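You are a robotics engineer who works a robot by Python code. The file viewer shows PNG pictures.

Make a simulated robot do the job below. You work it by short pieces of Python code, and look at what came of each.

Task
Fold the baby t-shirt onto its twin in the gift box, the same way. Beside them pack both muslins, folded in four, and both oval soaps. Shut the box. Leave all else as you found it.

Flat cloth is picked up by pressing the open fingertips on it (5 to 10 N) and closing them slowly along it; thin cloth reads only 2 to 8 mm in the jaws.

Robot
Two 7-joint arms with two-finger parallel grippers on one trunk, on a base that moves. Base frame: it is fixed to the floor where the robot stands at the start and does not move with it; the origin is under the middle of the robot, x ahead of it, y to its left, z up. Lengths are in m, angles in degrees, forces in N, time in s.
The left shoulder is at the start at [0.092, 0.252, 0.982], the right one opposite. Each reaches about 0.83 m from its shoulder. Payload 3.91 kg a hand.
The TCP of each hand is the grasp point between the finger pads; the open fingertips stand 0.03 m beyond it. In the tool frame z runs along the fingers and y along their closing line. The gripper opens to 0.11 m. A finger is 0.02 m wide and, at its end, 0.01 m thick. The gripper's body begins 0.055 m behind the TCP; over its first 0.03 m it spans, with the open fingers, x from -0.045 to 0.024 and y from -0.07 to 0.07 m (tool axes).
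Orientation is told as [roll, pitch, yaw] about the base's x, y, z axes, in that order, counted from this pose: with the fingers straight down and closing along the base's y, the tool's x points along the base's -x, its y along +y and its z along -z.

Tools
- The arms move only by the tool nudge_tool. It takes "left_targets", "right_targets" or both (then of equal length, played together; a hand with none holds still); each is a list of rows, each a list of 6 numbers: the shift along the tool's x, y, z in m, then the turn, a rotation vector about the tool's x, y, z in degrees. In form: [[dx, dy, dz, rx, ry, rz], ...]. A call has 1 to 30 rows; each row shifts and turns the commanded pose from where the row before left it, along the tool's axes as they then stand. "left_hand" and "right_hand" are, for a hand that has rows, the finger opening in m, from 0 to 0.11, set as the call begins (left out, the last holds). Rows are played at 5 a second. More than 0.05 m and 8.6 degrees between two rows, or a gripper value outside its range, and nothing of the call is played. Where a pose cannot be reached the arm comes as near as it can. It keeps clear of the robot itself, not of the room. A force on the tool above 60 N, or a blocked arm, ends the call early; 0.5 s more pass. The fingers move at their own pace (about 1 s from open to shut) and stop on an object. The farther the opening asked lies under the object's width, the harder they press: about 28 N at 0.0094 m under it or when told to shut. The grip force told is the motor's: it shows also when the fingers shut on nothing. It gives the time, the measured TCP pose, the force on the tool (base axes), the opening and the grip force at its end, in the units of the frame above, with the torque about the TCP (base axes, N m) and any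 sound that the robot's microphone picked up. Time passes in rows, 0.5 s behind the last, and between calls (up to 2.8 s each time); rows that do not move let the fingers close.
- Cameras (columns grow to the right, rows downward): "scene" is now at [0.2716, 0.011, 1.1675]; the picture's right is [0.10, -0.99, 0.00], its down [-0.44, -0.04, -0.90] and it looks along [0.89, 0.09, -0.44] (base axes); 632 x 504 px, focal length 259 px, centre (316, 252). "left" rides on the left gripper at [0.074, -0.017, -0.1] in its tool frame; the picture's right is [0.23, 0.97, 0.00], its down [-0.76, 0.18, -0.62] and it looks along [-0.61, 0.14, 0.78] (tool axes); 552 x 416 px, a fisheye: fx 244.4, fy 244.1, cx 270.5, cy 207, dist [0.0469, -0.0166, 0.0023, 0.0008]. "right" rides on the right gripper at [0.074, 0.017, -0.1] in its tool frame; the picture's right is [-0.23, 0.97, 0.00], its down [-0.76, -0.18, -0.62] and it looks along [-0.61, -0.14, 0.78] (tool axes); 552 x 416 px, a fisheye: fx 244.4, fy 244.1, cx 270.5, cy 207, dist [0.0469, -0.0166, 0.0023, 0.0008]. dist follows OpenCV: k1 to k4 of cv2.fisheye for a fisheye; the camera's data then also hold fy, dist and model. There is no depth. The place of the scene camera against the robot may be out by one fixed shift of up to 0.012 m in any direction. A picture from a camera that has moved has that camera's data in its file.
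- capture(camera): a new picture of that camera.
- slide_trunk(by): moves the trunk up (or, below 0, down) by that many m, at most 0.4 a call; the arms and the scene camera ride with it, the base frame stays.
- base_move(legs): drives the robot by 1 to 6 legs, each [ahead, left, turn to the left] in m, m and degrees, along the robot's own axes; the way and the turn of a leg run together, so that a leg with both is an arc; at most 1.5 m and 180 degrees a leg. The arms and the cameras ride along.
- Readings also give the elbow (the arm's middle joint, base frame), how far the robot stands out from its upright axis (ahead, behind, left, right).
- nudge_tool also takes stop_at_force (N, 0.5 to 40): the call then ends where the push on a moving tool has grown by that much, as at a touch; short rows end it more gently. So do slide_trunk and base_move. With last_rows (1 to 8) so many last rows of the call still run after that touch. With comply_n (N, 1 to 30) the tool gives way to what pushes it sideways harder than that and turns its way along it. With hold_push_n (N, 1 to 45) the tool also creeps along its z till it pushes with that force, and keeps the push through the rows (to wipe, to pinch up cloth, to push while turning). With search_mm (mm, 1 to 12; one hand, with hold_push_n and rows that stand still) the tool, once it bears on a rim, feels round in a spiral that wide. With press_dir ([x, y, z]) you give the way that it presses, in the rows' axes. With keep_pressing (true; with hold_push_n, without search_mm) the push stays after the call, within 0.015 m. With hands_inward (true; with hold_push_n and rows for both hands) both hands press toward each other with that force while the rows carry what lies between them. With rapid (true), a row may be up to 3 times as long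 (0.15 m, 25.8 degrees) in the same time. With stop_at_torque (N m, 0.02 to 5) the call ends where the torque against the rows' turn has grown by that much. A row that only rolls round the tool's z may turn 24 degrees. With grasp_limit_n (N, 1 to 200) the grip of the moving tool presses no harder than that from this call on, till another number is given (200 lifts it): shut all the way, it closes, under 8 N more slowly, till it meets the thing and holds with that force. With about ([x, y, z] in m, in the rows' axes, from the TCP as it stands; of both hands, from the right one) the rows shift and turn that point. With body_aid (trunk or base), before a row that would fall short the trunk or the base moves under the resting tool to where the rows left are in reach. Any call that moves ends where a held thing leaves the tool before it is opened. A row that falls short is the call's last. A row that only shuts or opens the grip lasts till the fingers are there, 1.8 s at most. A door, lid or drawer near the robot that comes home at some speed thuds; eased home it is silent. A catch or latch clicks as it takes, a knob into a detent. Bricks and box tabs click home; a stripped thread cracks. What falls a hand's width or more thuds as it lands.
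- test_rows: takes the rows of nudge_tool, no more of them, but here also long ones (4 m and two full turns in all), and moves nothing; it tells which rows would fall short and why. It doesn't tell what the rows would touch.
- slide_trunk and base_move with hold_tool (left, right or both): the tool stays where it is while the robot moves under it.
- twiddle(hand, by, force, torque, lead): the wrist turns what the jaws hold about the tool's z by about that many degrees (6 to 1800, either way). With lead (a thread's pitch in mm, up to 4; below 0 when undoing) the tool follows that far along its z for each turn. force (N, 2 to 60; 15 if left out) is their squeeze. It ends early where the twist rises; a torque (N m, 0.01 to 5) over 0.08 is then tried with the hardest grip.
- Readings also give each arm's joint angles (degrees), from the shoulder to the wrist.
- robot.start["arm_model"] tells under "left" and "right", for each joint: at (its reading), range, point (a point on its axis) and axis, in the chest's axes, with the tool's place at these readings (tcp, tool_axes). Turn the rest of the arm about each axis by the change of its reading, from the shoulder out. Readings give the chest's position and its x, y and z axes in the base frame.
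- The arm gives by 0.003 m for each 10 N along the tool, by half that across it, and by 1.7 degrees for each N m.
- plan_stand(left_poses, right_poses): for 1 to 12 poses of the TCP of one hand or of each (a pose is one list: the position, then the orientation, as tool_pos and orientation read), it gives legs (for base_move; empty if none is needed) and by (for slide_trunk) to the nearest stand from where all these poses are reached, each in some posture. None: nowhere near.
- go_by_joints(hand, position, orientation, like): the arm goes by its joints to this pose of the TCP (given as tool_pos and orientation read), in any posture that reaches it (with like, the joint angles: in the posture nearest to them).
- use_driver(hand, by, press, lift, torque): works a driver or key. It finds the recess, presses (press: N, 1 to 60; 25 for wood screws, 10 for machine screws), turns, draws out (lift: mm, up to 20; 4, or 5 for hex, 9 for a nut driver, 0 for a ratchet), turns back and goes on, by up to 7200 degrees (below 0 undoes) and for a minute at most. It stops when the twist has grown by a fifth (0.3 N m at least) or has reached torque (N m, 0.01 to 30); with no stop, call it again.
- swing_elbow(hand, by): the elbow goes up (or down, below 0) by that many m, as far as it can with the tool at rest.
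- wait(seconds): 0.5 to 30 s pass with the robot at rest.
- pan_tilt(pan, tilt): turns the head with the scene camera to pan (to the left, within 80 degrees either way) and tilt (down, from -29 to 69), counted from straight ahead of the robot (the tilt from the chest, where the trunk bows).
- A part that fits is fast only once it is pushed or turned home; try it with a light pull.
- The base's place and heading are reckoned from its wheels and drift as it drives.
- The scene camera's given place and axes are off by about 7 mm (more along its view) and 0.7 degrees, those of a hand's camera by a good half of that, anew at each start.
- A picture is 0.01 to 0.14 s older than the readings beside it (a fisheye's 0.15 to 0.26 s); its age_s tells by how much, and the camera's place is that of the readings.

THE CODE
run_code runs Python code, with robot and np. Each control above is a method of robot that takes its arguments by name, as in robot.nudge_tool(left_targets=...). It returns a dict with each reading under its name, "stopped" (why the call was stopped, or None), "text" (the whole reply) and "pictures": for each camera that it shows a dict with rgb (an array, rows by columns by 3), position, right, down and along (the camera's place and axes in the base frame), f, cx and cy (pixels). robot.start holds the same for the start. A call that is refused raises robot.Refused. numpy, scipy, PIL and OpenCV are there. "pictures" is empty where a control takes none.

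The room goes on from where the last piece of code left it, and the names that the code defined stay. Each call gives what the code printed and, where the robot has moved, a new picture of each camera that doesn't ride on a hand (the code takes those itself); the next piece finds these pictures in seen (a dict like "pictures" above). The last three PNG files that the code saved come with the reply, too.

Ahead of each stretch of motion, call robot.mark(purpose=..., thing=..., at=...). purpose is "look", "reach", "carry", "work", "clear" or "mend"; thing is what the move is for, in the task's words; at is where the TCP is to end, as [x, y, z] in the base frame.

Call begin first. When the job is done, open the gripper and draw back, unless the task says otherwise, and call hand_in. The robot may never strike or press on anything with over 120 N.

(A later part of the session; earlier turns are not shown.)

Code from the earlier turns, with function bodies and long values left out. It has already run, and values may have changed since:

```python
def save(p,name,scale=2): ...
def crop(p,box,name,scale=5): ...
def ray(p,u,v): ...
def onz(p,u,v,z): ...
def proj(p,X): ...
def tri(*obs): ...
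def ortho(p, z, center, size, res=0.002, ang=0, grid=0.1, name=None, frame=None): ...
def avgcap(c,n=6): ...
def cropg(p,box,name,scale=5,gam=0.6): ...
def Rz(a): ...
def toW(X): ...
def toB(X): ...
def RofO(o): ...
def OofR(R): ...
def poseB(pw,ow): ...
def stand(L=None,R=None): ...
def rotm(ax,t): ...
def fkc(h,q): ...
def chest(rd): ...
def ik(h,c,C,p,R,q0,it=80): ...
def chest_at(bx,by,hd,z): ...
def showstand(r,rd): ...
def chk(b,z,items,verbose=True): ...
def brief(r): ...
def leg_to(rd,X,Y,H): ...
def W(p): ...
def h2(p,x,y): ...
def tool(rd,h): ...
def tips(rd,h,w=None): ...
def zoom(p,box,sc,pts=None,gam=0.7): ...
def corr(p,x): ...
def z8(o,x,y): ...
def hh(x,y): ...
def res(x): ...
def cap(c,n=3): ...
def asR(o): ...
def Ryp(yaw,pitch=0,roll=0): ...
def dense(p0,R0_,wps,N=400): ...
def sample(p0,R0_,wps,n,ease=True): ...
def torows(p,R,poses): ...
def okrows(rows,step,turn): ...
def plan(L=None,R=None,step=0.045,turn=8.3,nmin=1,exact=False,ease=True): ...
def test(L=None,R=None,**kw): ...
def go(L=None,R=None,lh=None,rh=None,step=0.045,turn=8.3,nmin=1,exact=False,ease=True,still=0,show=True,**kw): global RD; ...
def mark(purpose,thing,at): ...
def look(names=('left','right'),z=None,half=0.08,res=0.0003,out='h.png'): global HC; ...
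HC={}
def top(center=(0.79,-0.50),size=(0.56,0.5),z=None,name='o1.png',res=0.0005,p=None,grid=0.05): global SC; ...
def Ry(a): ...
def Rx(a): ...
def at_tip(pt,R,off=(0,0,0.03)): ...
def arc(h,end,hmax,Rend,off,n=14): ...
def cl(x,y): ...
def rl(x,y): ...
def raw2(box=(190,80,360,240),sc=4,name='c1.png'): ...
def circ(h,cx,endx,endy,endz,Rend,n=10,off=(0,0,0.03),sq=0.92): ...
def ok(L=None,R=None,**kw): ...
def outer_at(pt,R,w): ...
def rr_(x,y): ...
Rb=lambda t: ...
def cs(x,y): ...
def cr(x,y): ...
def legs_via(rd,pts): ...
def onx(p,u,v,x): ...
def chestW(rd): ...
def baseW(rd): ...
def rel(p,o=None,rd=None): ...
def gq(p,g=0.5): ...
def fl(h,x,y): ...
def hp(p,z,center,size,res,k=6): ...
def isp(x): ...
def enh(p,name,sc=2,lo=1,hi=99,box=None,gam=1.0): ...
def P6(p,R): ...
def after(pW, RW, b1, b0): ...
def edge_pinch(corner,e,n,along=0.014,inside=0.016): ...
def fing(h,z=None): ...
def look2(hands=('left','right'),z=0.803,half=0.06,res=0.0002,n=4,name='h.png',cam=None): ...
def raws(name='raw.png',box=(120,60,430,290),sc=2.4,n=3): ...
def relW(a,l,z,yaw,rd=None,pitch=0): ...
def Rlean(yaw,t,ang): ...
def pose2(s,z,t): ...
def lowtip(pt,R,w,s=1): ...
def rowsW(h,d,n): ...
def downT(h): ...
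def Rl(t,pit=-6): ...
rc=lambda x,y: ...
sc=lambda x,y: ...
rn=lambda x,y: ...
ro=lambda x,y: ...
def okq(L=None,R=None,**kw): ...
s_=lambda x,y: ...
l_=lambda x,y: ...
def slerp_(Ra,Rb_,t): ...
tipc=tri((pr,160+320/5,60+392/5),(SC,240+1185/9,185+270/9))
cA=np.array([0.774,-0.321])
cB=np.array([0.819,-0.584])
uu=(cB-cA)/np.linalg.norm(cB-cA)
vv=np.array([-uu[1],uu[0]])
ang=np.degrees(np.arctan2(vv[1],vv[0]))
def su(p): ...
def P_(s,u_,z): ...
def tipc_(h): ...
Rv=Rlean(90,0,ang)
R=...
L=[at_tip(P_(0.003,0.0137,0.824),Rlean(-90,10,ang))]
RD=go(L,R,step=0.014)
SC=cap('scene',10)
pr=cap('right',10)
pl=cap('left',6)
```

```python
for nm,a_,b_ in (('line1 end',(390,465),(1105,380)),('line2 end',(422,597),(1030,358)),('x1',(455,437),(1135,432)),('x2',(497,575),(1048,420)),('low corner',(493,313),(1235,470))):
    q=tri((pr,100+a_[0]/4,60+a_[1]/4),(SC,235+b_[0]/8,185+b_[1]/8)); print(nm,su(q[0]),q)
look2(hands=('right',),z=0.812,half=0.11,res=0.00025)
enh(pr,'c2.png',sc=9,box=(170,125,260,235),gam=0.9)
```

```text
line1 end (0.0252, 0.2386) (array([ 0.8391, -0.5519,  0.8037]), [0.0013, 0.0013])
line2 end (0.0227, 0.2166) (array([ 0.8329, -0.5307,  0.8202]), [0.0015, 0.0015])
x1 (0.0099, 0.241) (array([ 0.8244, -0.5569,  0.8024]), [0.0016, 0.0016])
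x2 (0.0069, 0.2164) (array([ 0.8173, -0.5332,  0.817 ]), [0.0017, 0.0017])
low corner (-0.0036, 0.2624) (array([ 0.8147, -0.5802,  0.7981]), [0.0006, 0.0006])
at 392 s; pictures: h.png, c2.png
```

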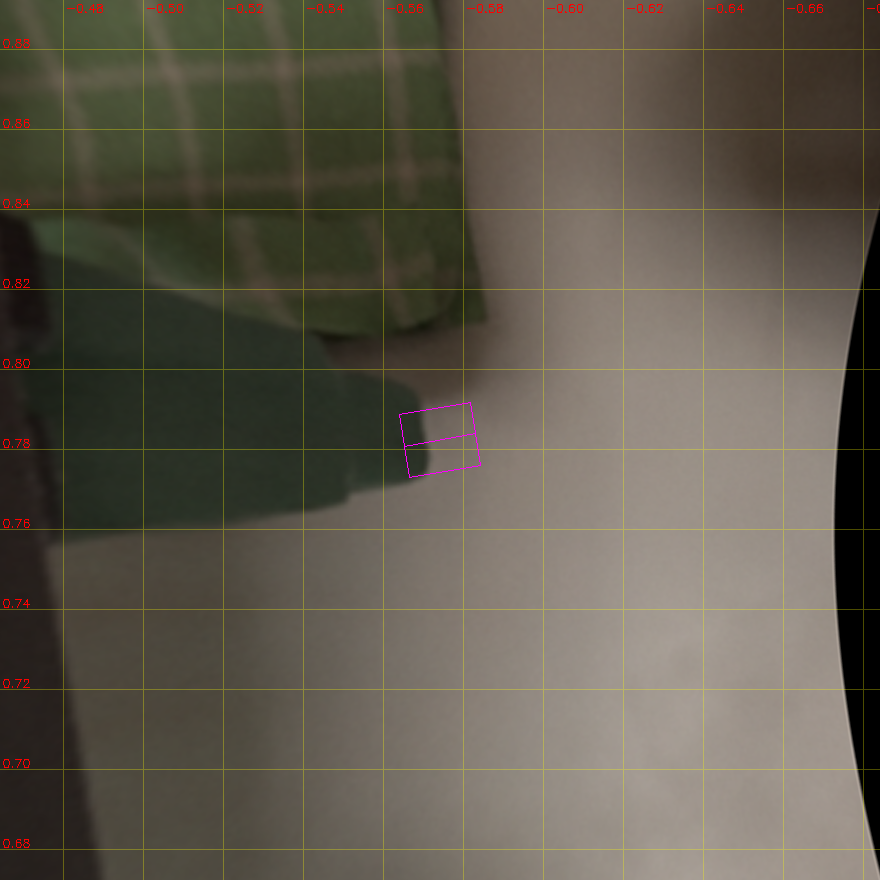

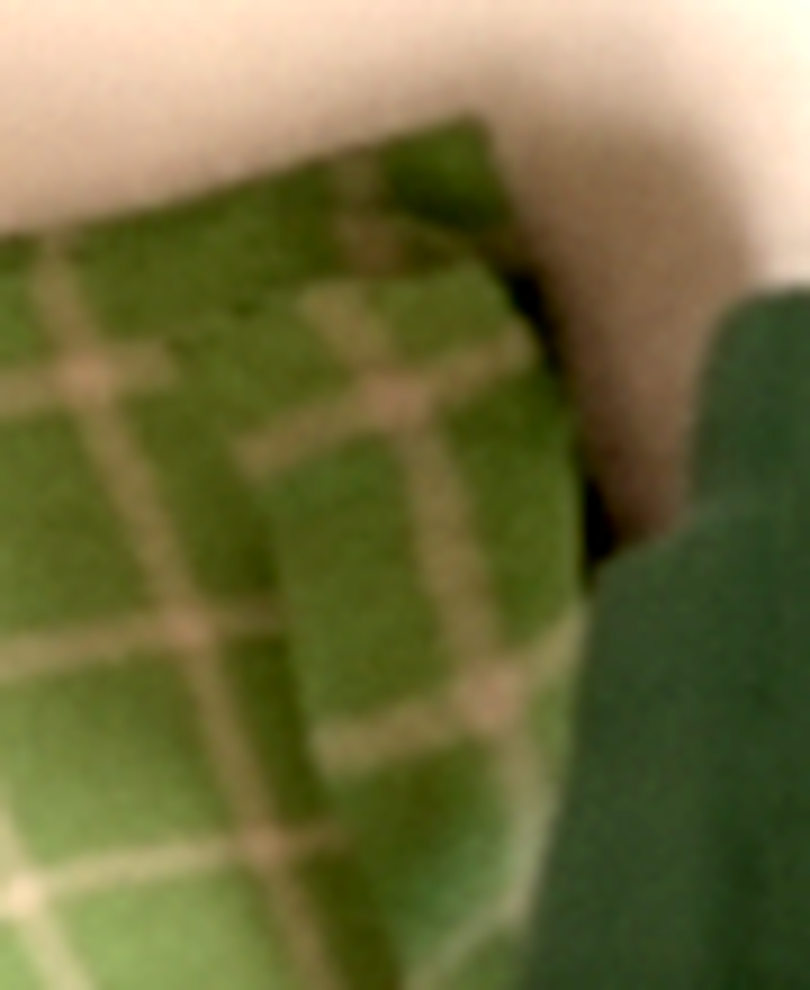

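```python
import inspect
print(cA,uu,vv,ang)
for h in ['left','right']:
    p,R=tool(RD,h); print(h,p,tipc_(h),su(tipc_(h)))
```

```text
[ 0.774 -0.321] [ 0.1687 -0.9857] [0.9857 0.1687] 9.709437408098651
left [ 0.7743 -0.3347  0.8535] [ 0.7794 -0.3338  0.824 ] (0.0032, 0.0135)
right [ 0.7821 -0.5742  0.8703] [ 0.7823 -0.5743  0.8403] (-0.0345, 0.2511)
at 392 s; pictures: none, as the robot has not moved
```

```python
ps=cap('scene',4); pl=cap('left',4); pr=cap('right',4)
enh(ps,'s.png',sc=2)
enh(pr,'r.png',sc=2)
enh(pl,'l.png',sc=2)
```

```text
at 392 s; pictures: s.png, r.png, l.png
```

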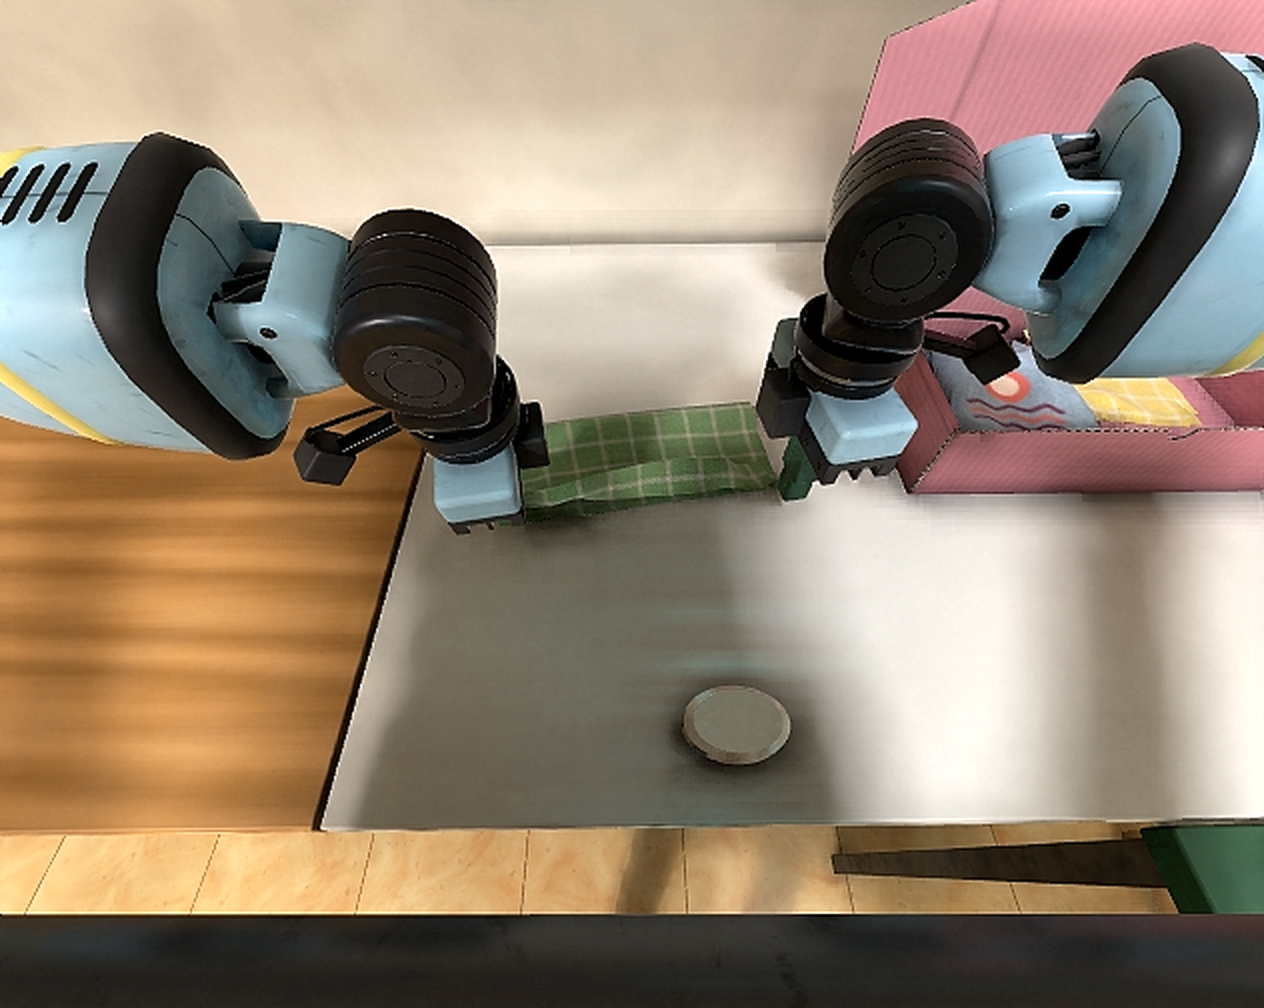

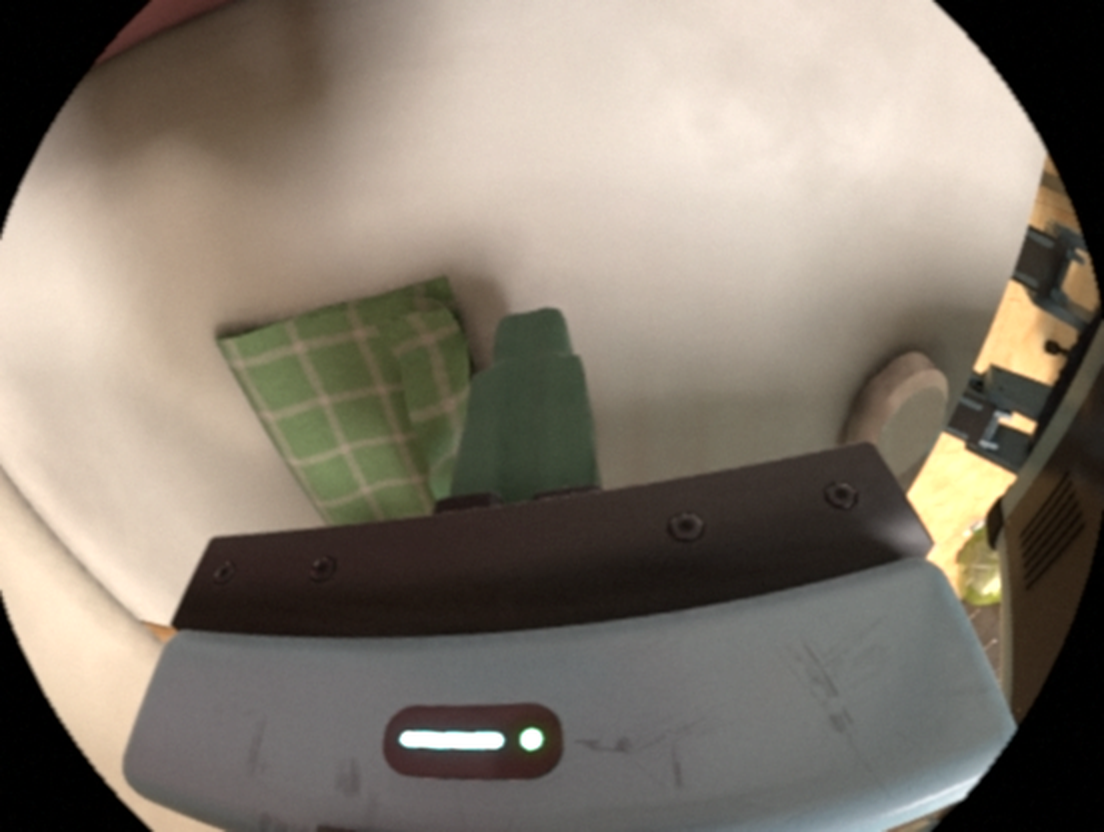

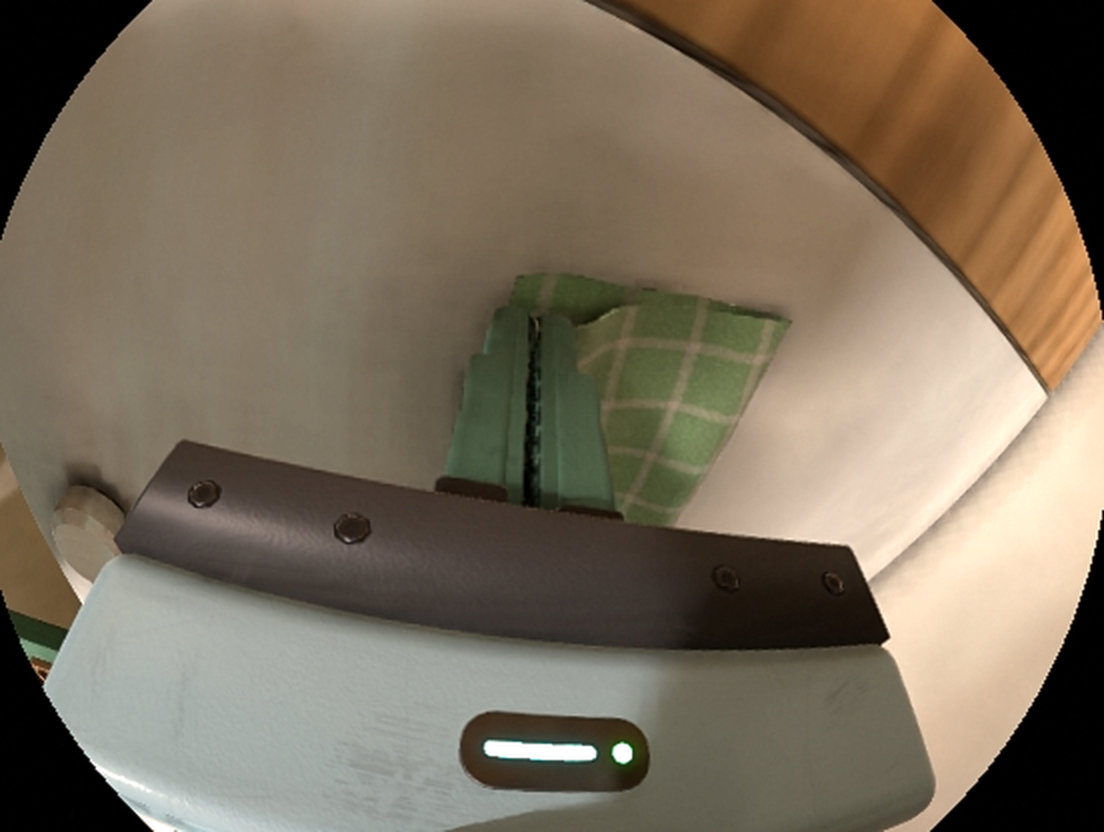

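```python
enh(ps,'s.png',sc=7,box=(245,190,410,275),gam=0.7)
enh(pr,'r.png',sc=6,box=(95,120,290,275),gam=0.8)
o=ortho(ps,0.805,(0.84,-0.45),(0.22,0.36),res=0.0004,grid=0.02,name='o.png')
```

```text
at 392 s; pictures: s.png, r.png, o.png
```

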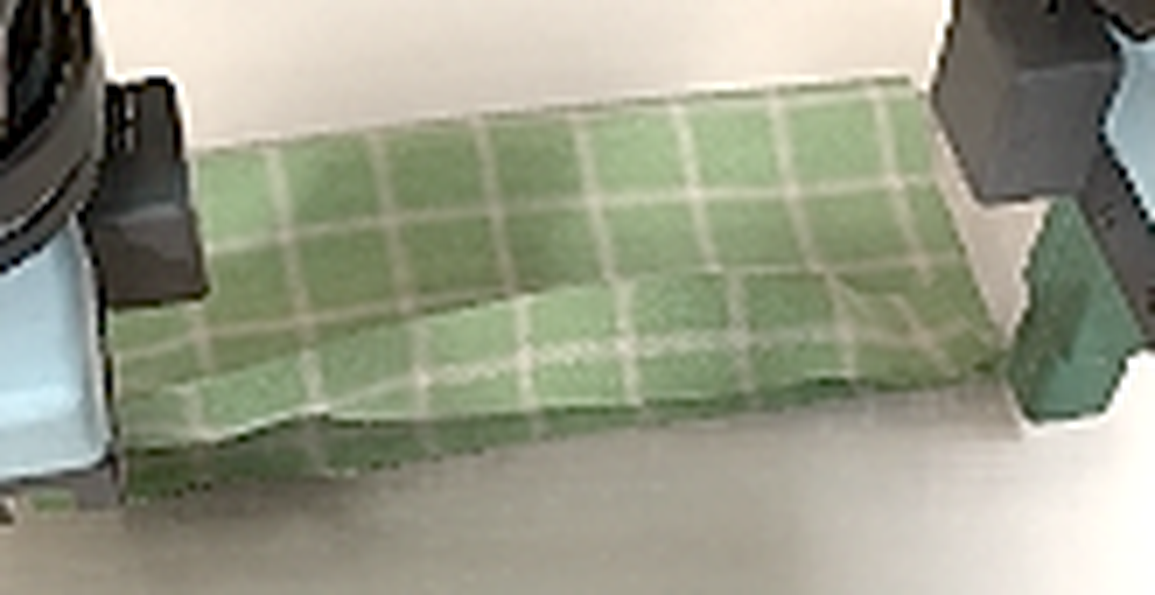

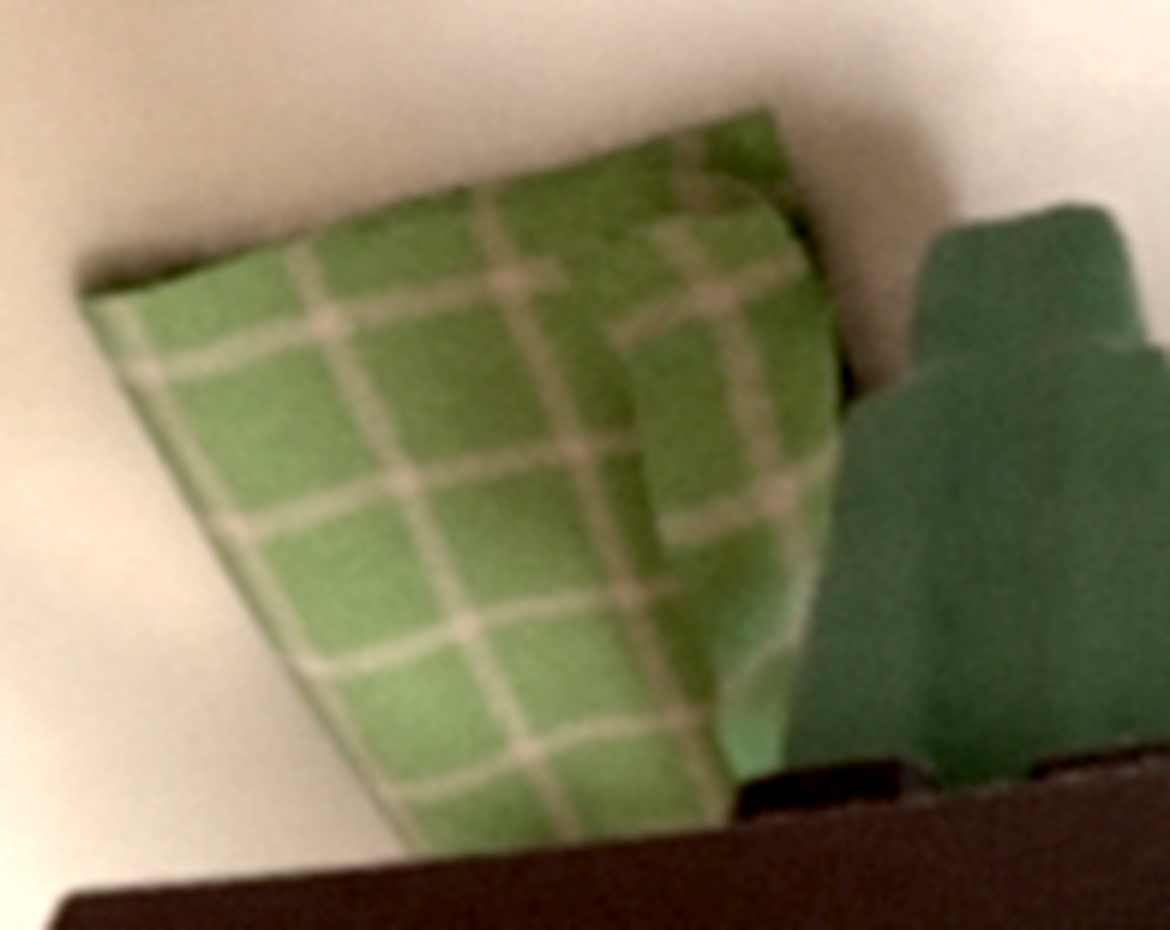

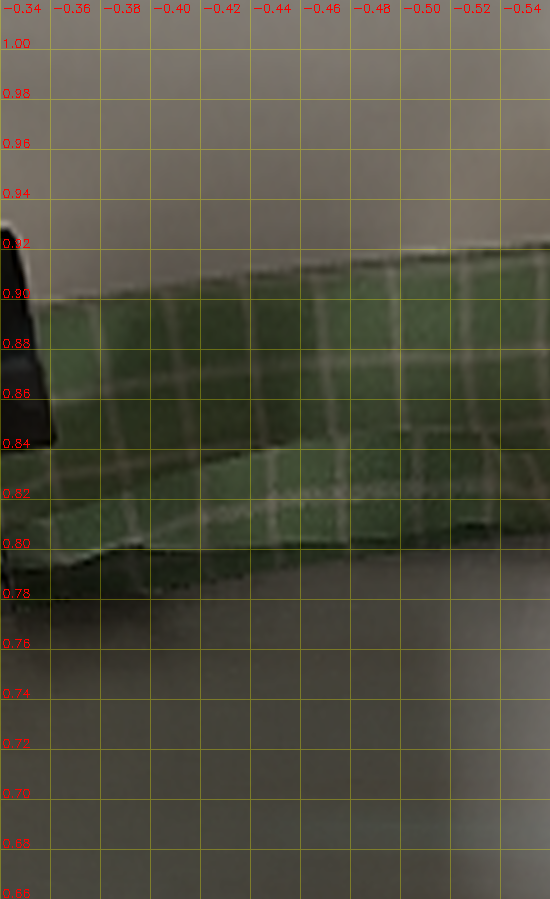

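```python
pairs={'k8':((373.1,232.1),(197.5,175.5)),'k7':((363.3,228.6),(205.3,208.7)),'k6':((349.3,228.9),(215.3,235.3)),
 'k8x':((245+922/7,190+335/7),(95+718/6,120+298/6)),'k7x':((245+845/7,190+333/7),(95+778/6,120+497/6)),
 'top k8 l1':((245+897/7,190+183/7),(95+325/6,120+322/6)),'top k7 l1':((245+793/7,190+192/7),(95+402/6,120+482/6)),'top k8 l2':((245+922/7,190+260/7),(95+510/6,120+280/6)),
 'corner':((245+1003/7,190+368/7),(95+770/6,120+110/6))}
for k,(a,b) in pairs.items():
    r=tri((ps,*a),(pr,*b))
    X=r[0] if isinstance(r,tuple) else r
    print(k,r,su(X))
```

```text
k8 (array([ 0.8395, -0.5521,  0.8035]), [0.0008, 0.0008]) (0.0256, 0.2389)
k7 (array([ 0.8341, -0.5304,  0.8203]), [0.0002, 0.0002]) (0.0239, 0.2165)
k6 (array([ 0.8306, -0.5037,  0.8241]), [0.0, 0.0]) (0.025, 0.1896)
k8x (array([ 0.8243, -0.5567,  0.8044]), [0.0004, 0.0004]) (0.0098, 0.2408)
k7x (array([ 0.8175, -0.533 ,  0.8159]), [0.0013, 0.0013]) (0.0071, 0.2163)
top k8 l1 (array([ 0.8813, -0.5582,  0.8041]), [0.0015, 0.0015]) (0.0658, 0.2519)
top k7 l1 (array([ 0.8798, -0.5284,  0.8023]), [0.0012, 0.0012]) (0.0693, 0.2222)
top k8 l2 (array([ 0.8526, -0.5612,  0.8028]), [0.001, 0.001]) (0.037, 0.25)
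corner (array([ 0.8159, -0.5792,  0.7982]), [0.0009, 0.0009]) (-0.0023, 0.2615)
at 392 s; pictures: none, as the robot has not moved
```

```python
Rr=Rlean(90,0,ang)
print(P_(0.007,0.223,0.84))
w1=(np.array(P_(0.007,0.223,0.871)),Rr); w2=(np.array(P_(0.007,0.223,0.838)),Rr)
print(ok(None,[w1,w2]))
mark('mend','green muslin',w2[0])
RD=go(None,[w1,w2],rh=0.072,step=0.012)
look2(('right',),z=0.806,half=0.07,res=0.0002)
pr=cap('right',4); enh(pr,'r.png',sc=4,box=(130,90,400,280),gam=0.8)
```

```text
[ 0.8185 -0.5396  0.84  ]
True
l W[ 0.7743 -0.3347  0.853 ] o[ 10.    0.1 -80.2] F[-0.   0.3 -0.2] w 0.0017 f 17.0
r W[ 0.8183 -0.5388  0.8371] o[ 0.  -0.3 99.7] F[-0.7  0.8 -0.2] w 0.0722 f 0.1
t 394.1 base W[ 0.2966 -0.4336] -0.8 chest z 1.054 stopped: None
right joints allow a turn about the tool's z of: [200.0, -140.0]
at 394 s; pictures: scene, h.png, r.png
```

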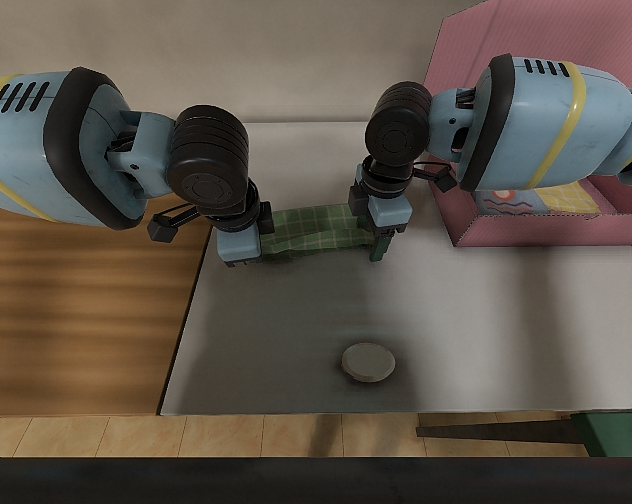

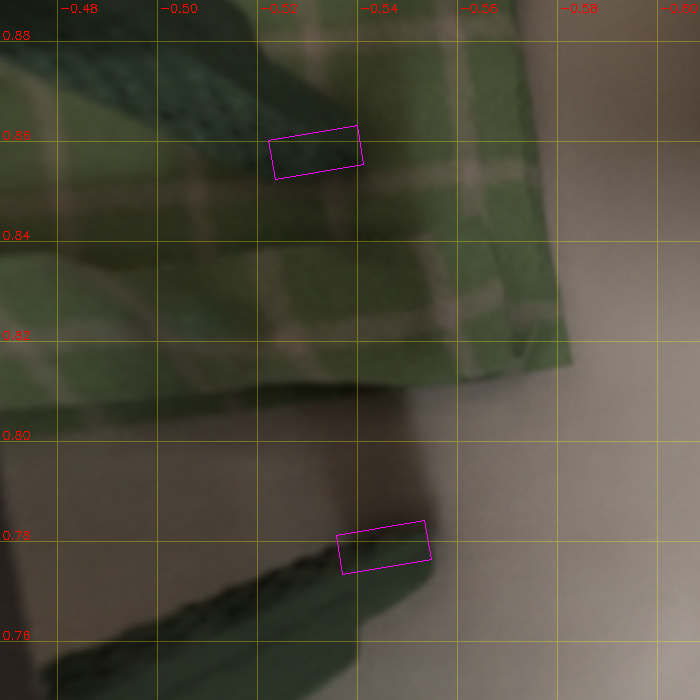

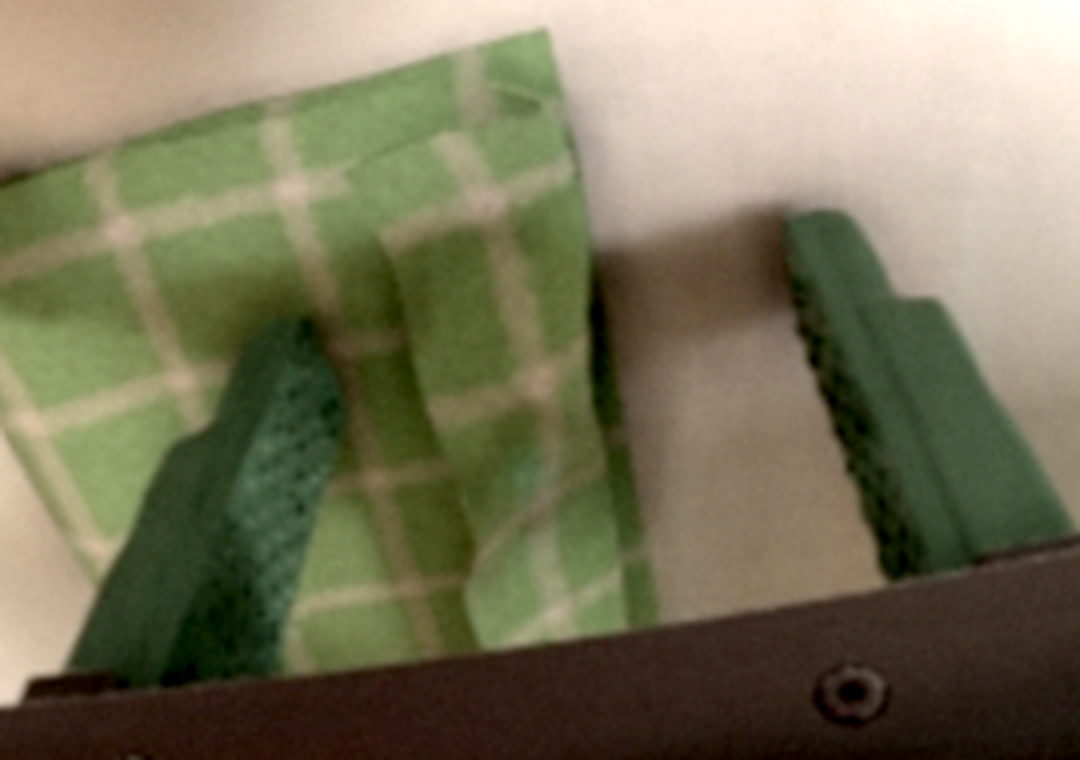

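```python
w=(np.array(P_(-0.011,0.223,0.838)),Rr)
mark('mend','green muslin',w[0])
RD=go(None,[w],rh=0.034,step=0.004,nmin=5,grasp_limit_n=20)
look2(('right',),z=0.806,half=0.07,res=0.0002)
pr=cap('right',4); enh(pr,'r.png',sc=4,box=(130,90,400,280),gam=0.8)
ps=cap('scene',4); enh(ps,'s.png',sc=6,box=(245,190,420,285),gam=0.7)
```

```text
l W[ 0.7744 -0.3348  0.853 ] o[ 10.    0.1 -80.2] F[ 0.2  0.2 -0.1] w 0.0017 f 16.5
r W[ 0.8004 -0.5429  0.8384] o[ 0.   0.1 99.8] F[-0.6  0.4  0.2] w 0.0340 f 0.0
t 395.8 base W[ 0.2966 -0.4336] -0.8 chest z 1.056 stopped: None
right joints allow a turn about the tool's z of: [200.0, -140.0]
at 396 s; pictures: scene, h.png, r.png, s.png
```

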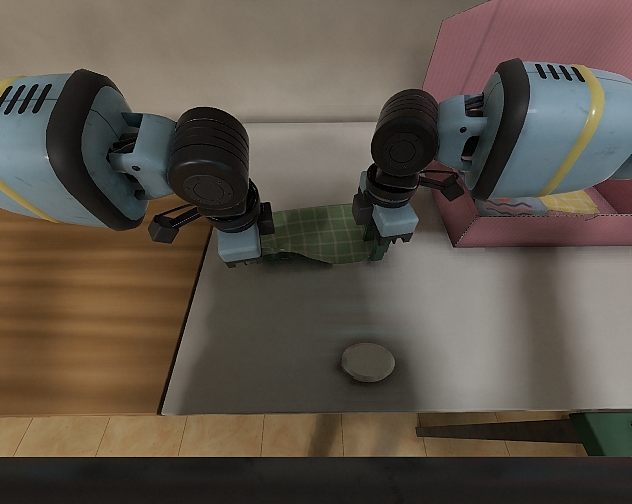

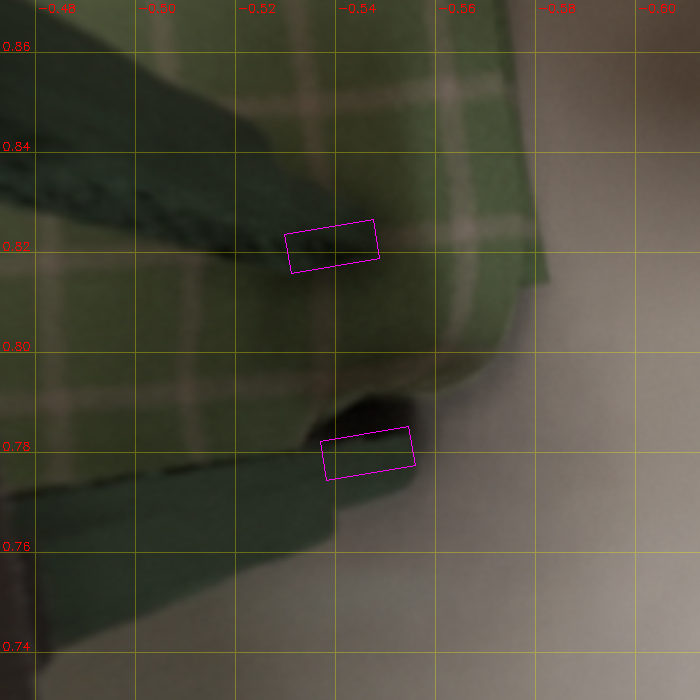

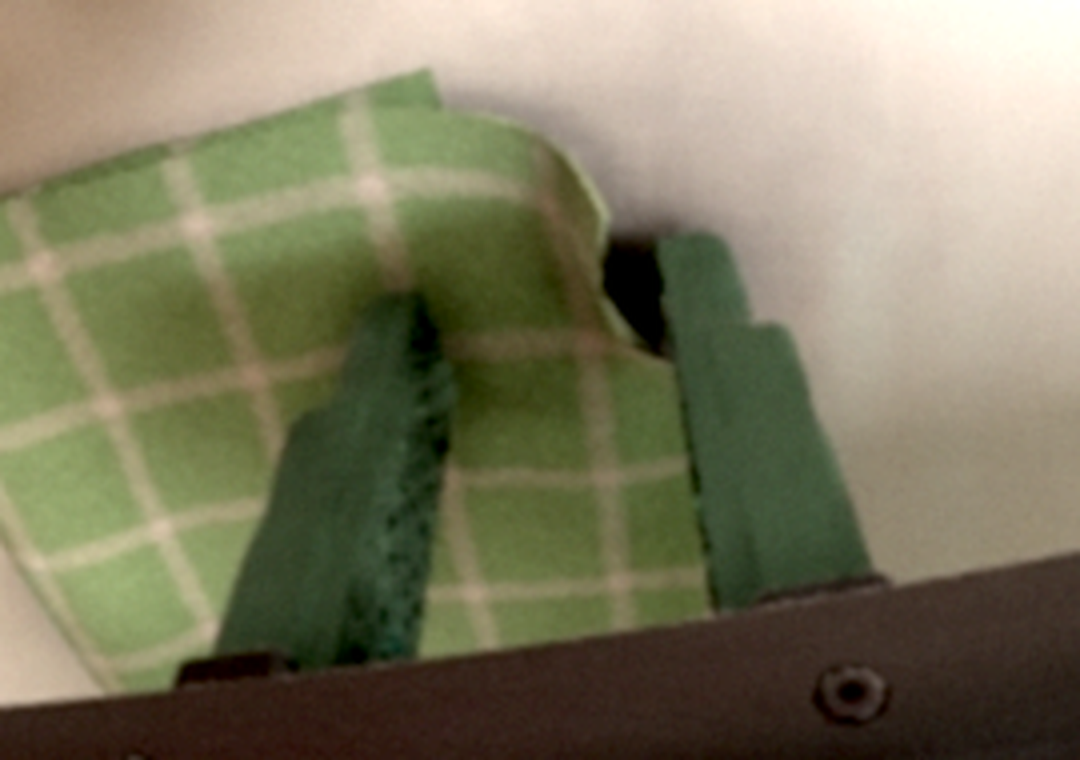

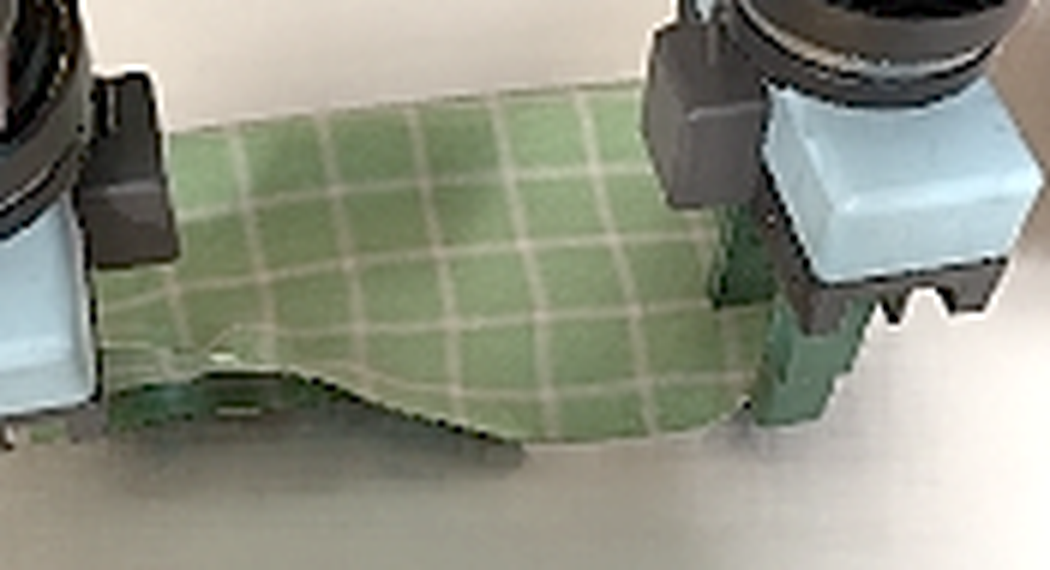

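```python
w=(np.array(P_(-0.014,0.234,0.8355)),Rr)
mark('mend','green muslin',w[0])
RD=go(None,[w],step=0.006,nmin=2,show=False)
pr=cap('right',4); enh(pr,'r0.png',sc=4,box=(130,90,400,280),gam=0.8)
brief(RD)
```

```text
l W[ 0.7743 -0.3349  0.8531] o[ 10.    0.1 -80.2] F[0.3 0.  0.1] w 0.0017 f 16.8
r W[ 0.7996 -0.5542  0.8352] o[ 0.   0.1 99.7] F[-0.5  0.6 -0.3] w 0.0340 f 0.0
t 397.2 base W[ 0.2966 -0.4336] -0.8 chest z 1.056 stopped: None
right joints allow a turn about the tool's z of: [200.0, -140.0]
at 397 s; pictures: scene, r0.png
```

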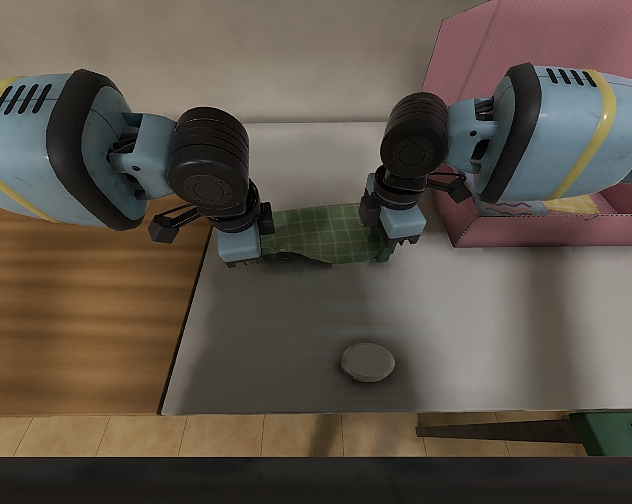

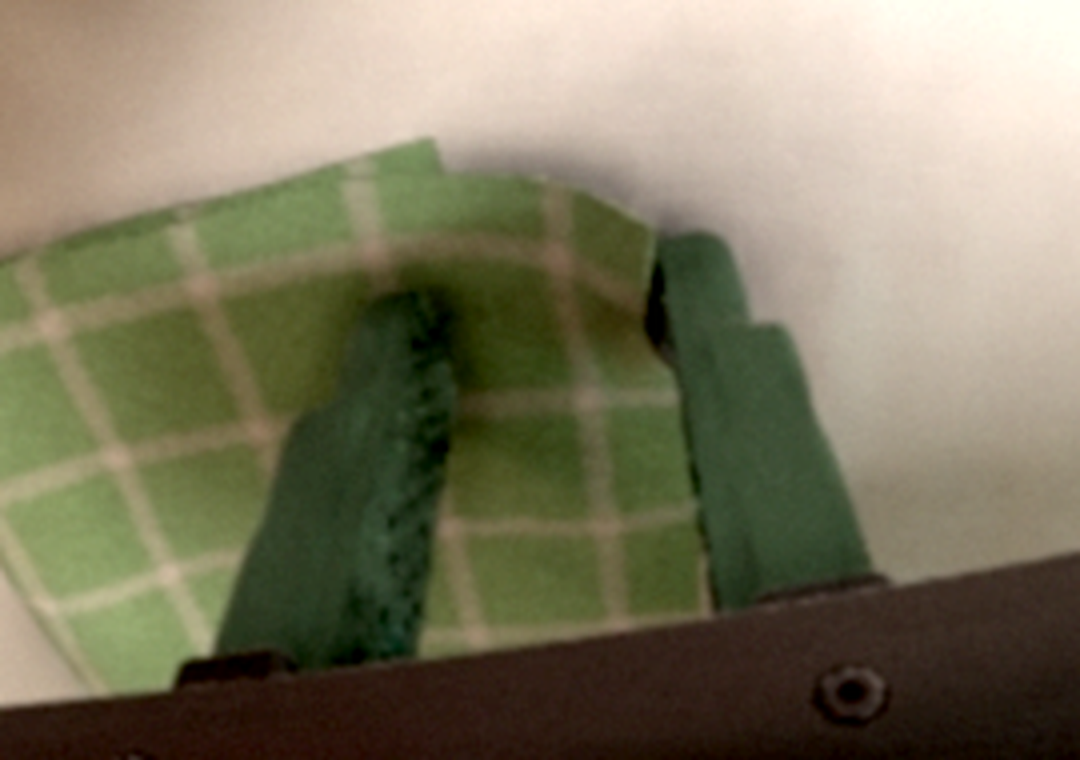

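```python
mark('mend','green muslin',w[0])
RD=robot.nudge_tool(right_targets=[[0,0,0,0,0,0]]*5,right_hand=0.0,grasp_limit_n=20)
brief(RD)
pr=cap('right',4); enh(pr,'r0.png',sc=4,box=(130,90,400,280),gam=0.8)
ps=cap('scene',4); enh(ps,'s.png',sc=6,box=(245,190,420,285),gam=0.7)
```

```text
l W[ 0.7742 -0.3348  0.853 ] o[ 10.    0.1 -80.2] F[ 0.1  0.2 -0.1] w 0.0017 f 17.3
r W[ 0.8003 -0.5538  0.8358] o[ 0.3  0.  99.7] F[-0.1  0.7  1. ] w 0.0017 f 17.2
t 399.5 base W[ 0.2966 -0.4336] -0.8 chest z 1.056 stopped: None
right joints allow a turn about the tool's z of: [200.0, -140.0]
at 400 s; pictures: scene, r0.png, s.png
```

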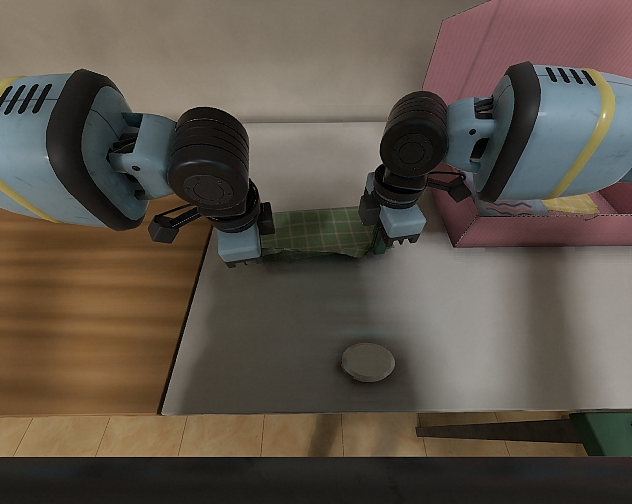

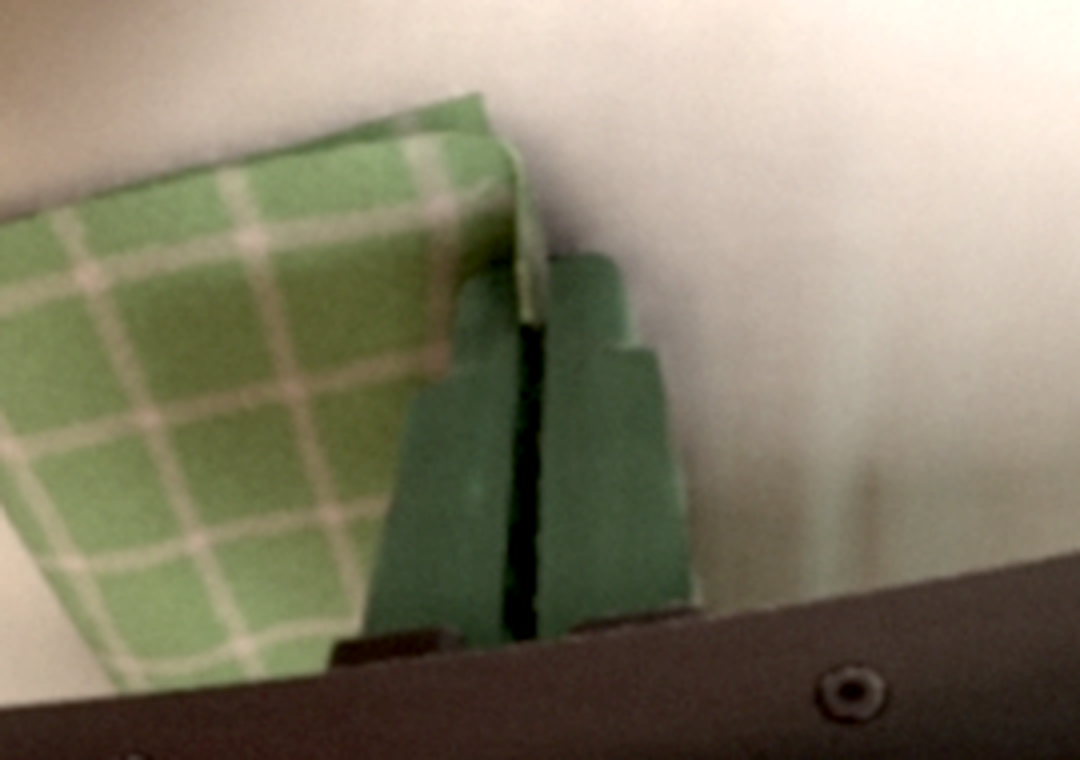

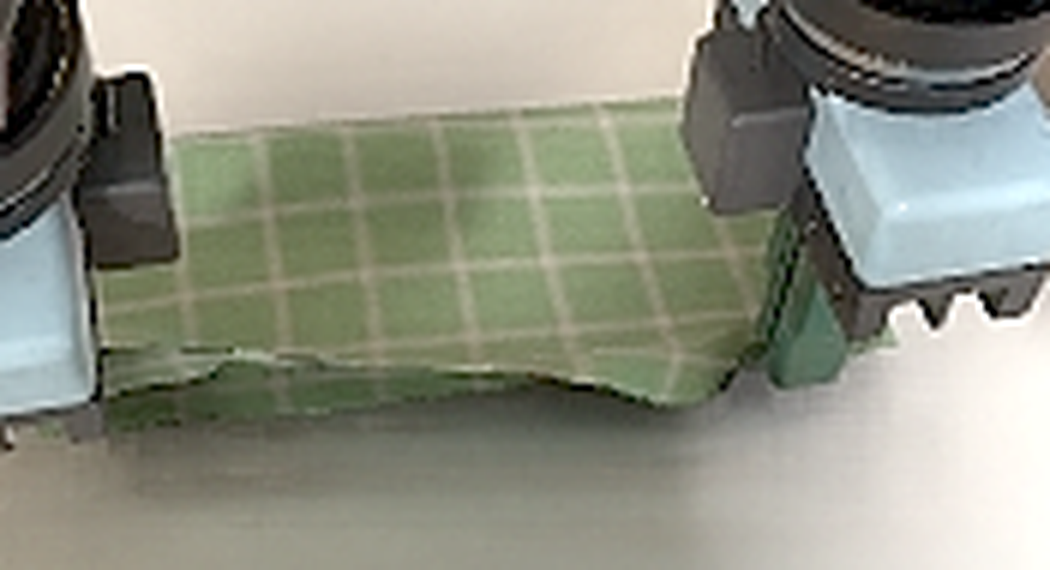

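```python
look2(('left','right'),z=0.804,half=0.075,res=0.00022)
o=ortho(ps,0.804,(0.83,-0.45),(0.34,0.2),res=0.0003,grid=0.02,name='o.png')
pl=cap('left',4); enh(pl,'l.png',sc=4,box=(180,90,430,280),gam=0.7)
```

```text
at 400 s; pictures: h.png, o.png, l.png
```

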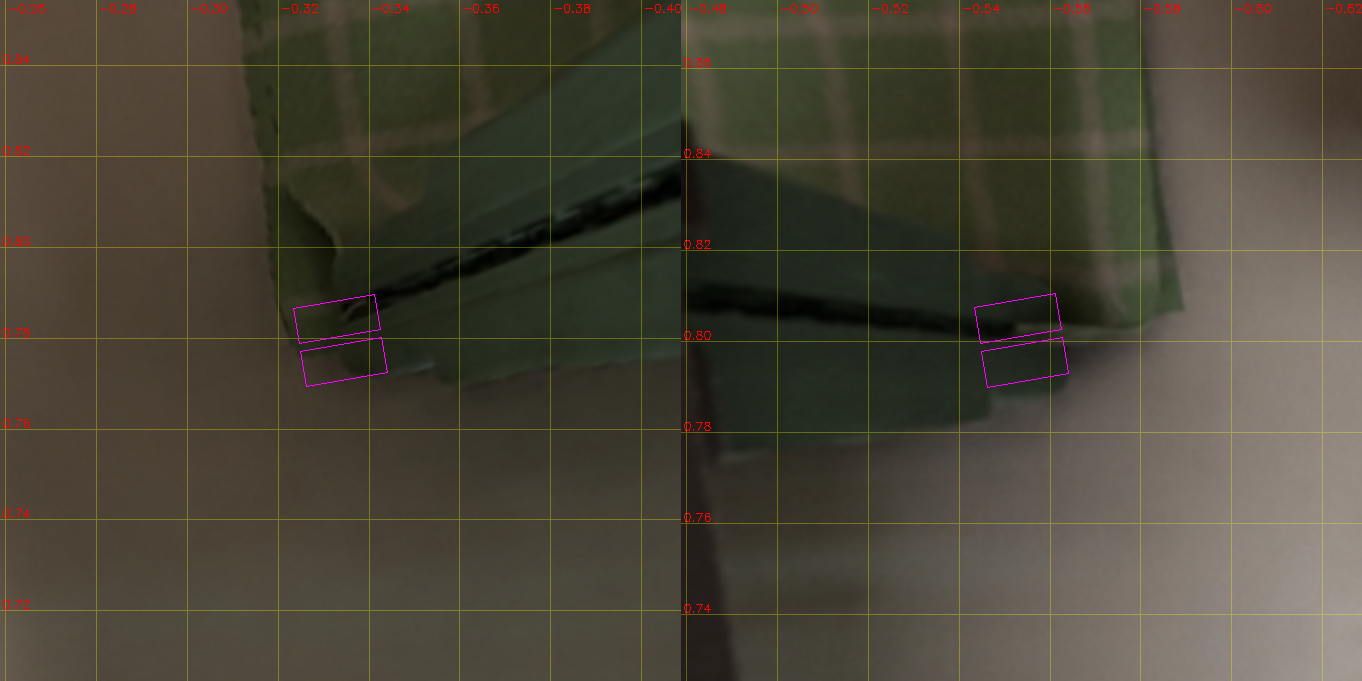

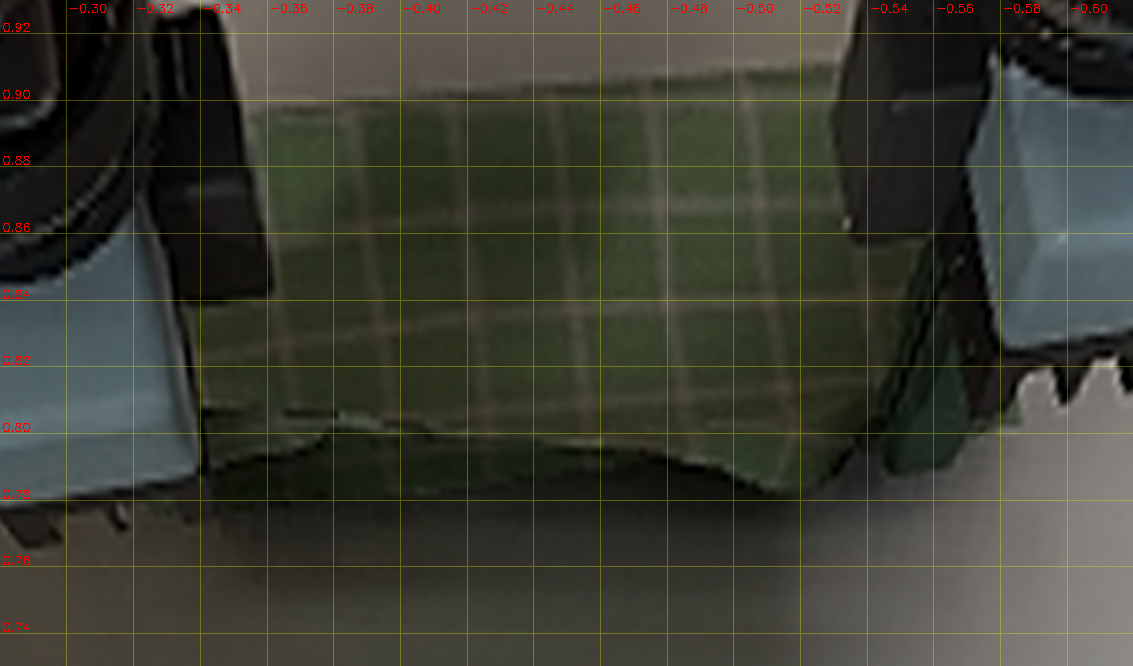

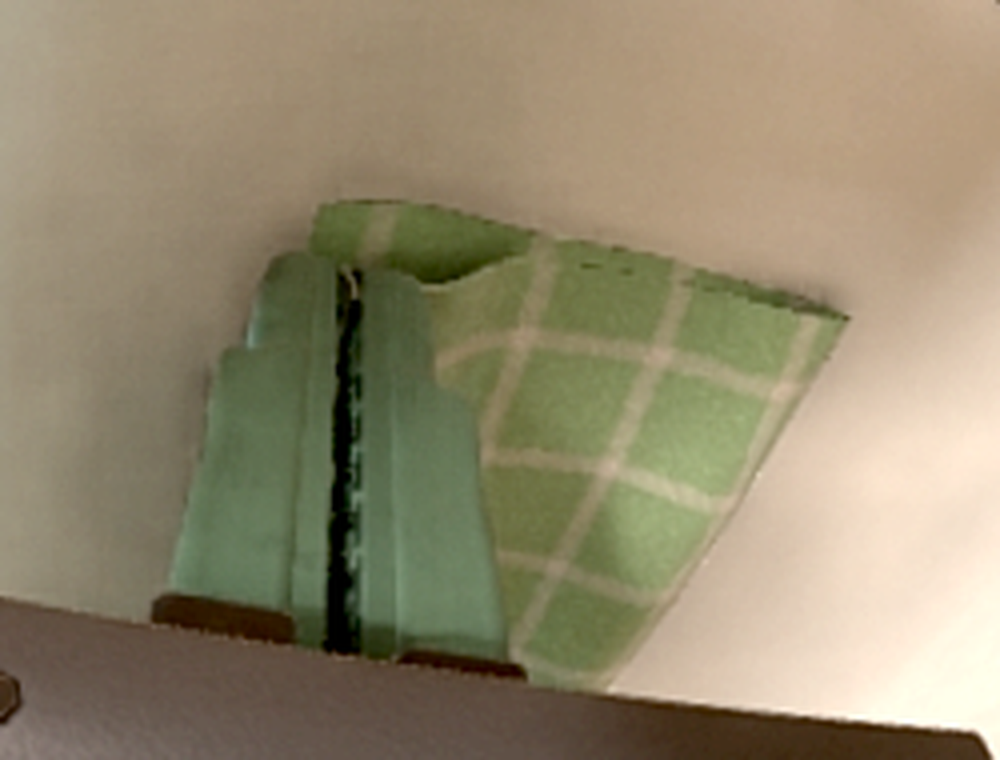

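```python
cA=np.array([0.775,-0.3235]); cB=np.array([0.8067,-0.5893])
uu=(cB-cA)/np.linalg.norm(cB-cA); vv=np.array([-uu[1],uu[0]]); ang=np.degrees(np.arctan2(vv[1],vv[0])); print(uu,vv,ang,np.linalg.norm(cB-cA))
print(su(tipc_('left')),su(tipc_('right')),P_(0,0,0))
uL,uR=0.012,0.239
# s, height, lean
pathL=[(0.03,0.055,10),(0.07,0.10,8),(0.115,0.122,8),(0.148,0.098,8),(0.135,0.090,10),(0.095,0.085,12),(0.058,0.060,12),(0.036,0.033,12),(0.026,0.016,12)]
pathR=[(0.025,0.045,4),(0.068,0.095,7),(0.113,0.118,8),(0.148,0.091,8),(0.137,0.083,10),(0.099,0.079,12),(0.064,0.056,12),(0.043,0.032,12),(0.034,0.016,12)]
def mk(path,u_,yaw):
    out=[]
    for s_,h_,t_ in path:
        Rq=Rlean(yaw,t_,ang); out.append(at_tip(np.array(P_(s_,u_,0.803+h_)),Rq))
    return out
LL=mk(pathL,uL,-90); RR=mk(pathR,uR,90)
print(LL[0],RR[-1])
print(ok(LL,RR))
```

```text
[ 0.1184 -0.993 ] [0.993  0.1184] 6.801119836251677 0.2676836379011613
(0.0031, 0.0108) (-0.0024, 0.2317) [ 0.775  -0.3235  0.    ]
(array([ 0.801 , -0.3325,  0.8875]), array([[-0.1184,  0.9779,  0.1724],
       [ 0.993 ,  0.1166,  0.0206],
       [-0.    ,  0.1736, -0.9848]])) (array([ 0.8309, -0.5575,  0.8483]), array([[ 0.1184, -0.9713,  0.2064],
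       [-0.993 , -0.1158,  0.0246],
       [-0.    , -0.2079, -0.9781]]))
True
at 400 s; pictures: scene
```

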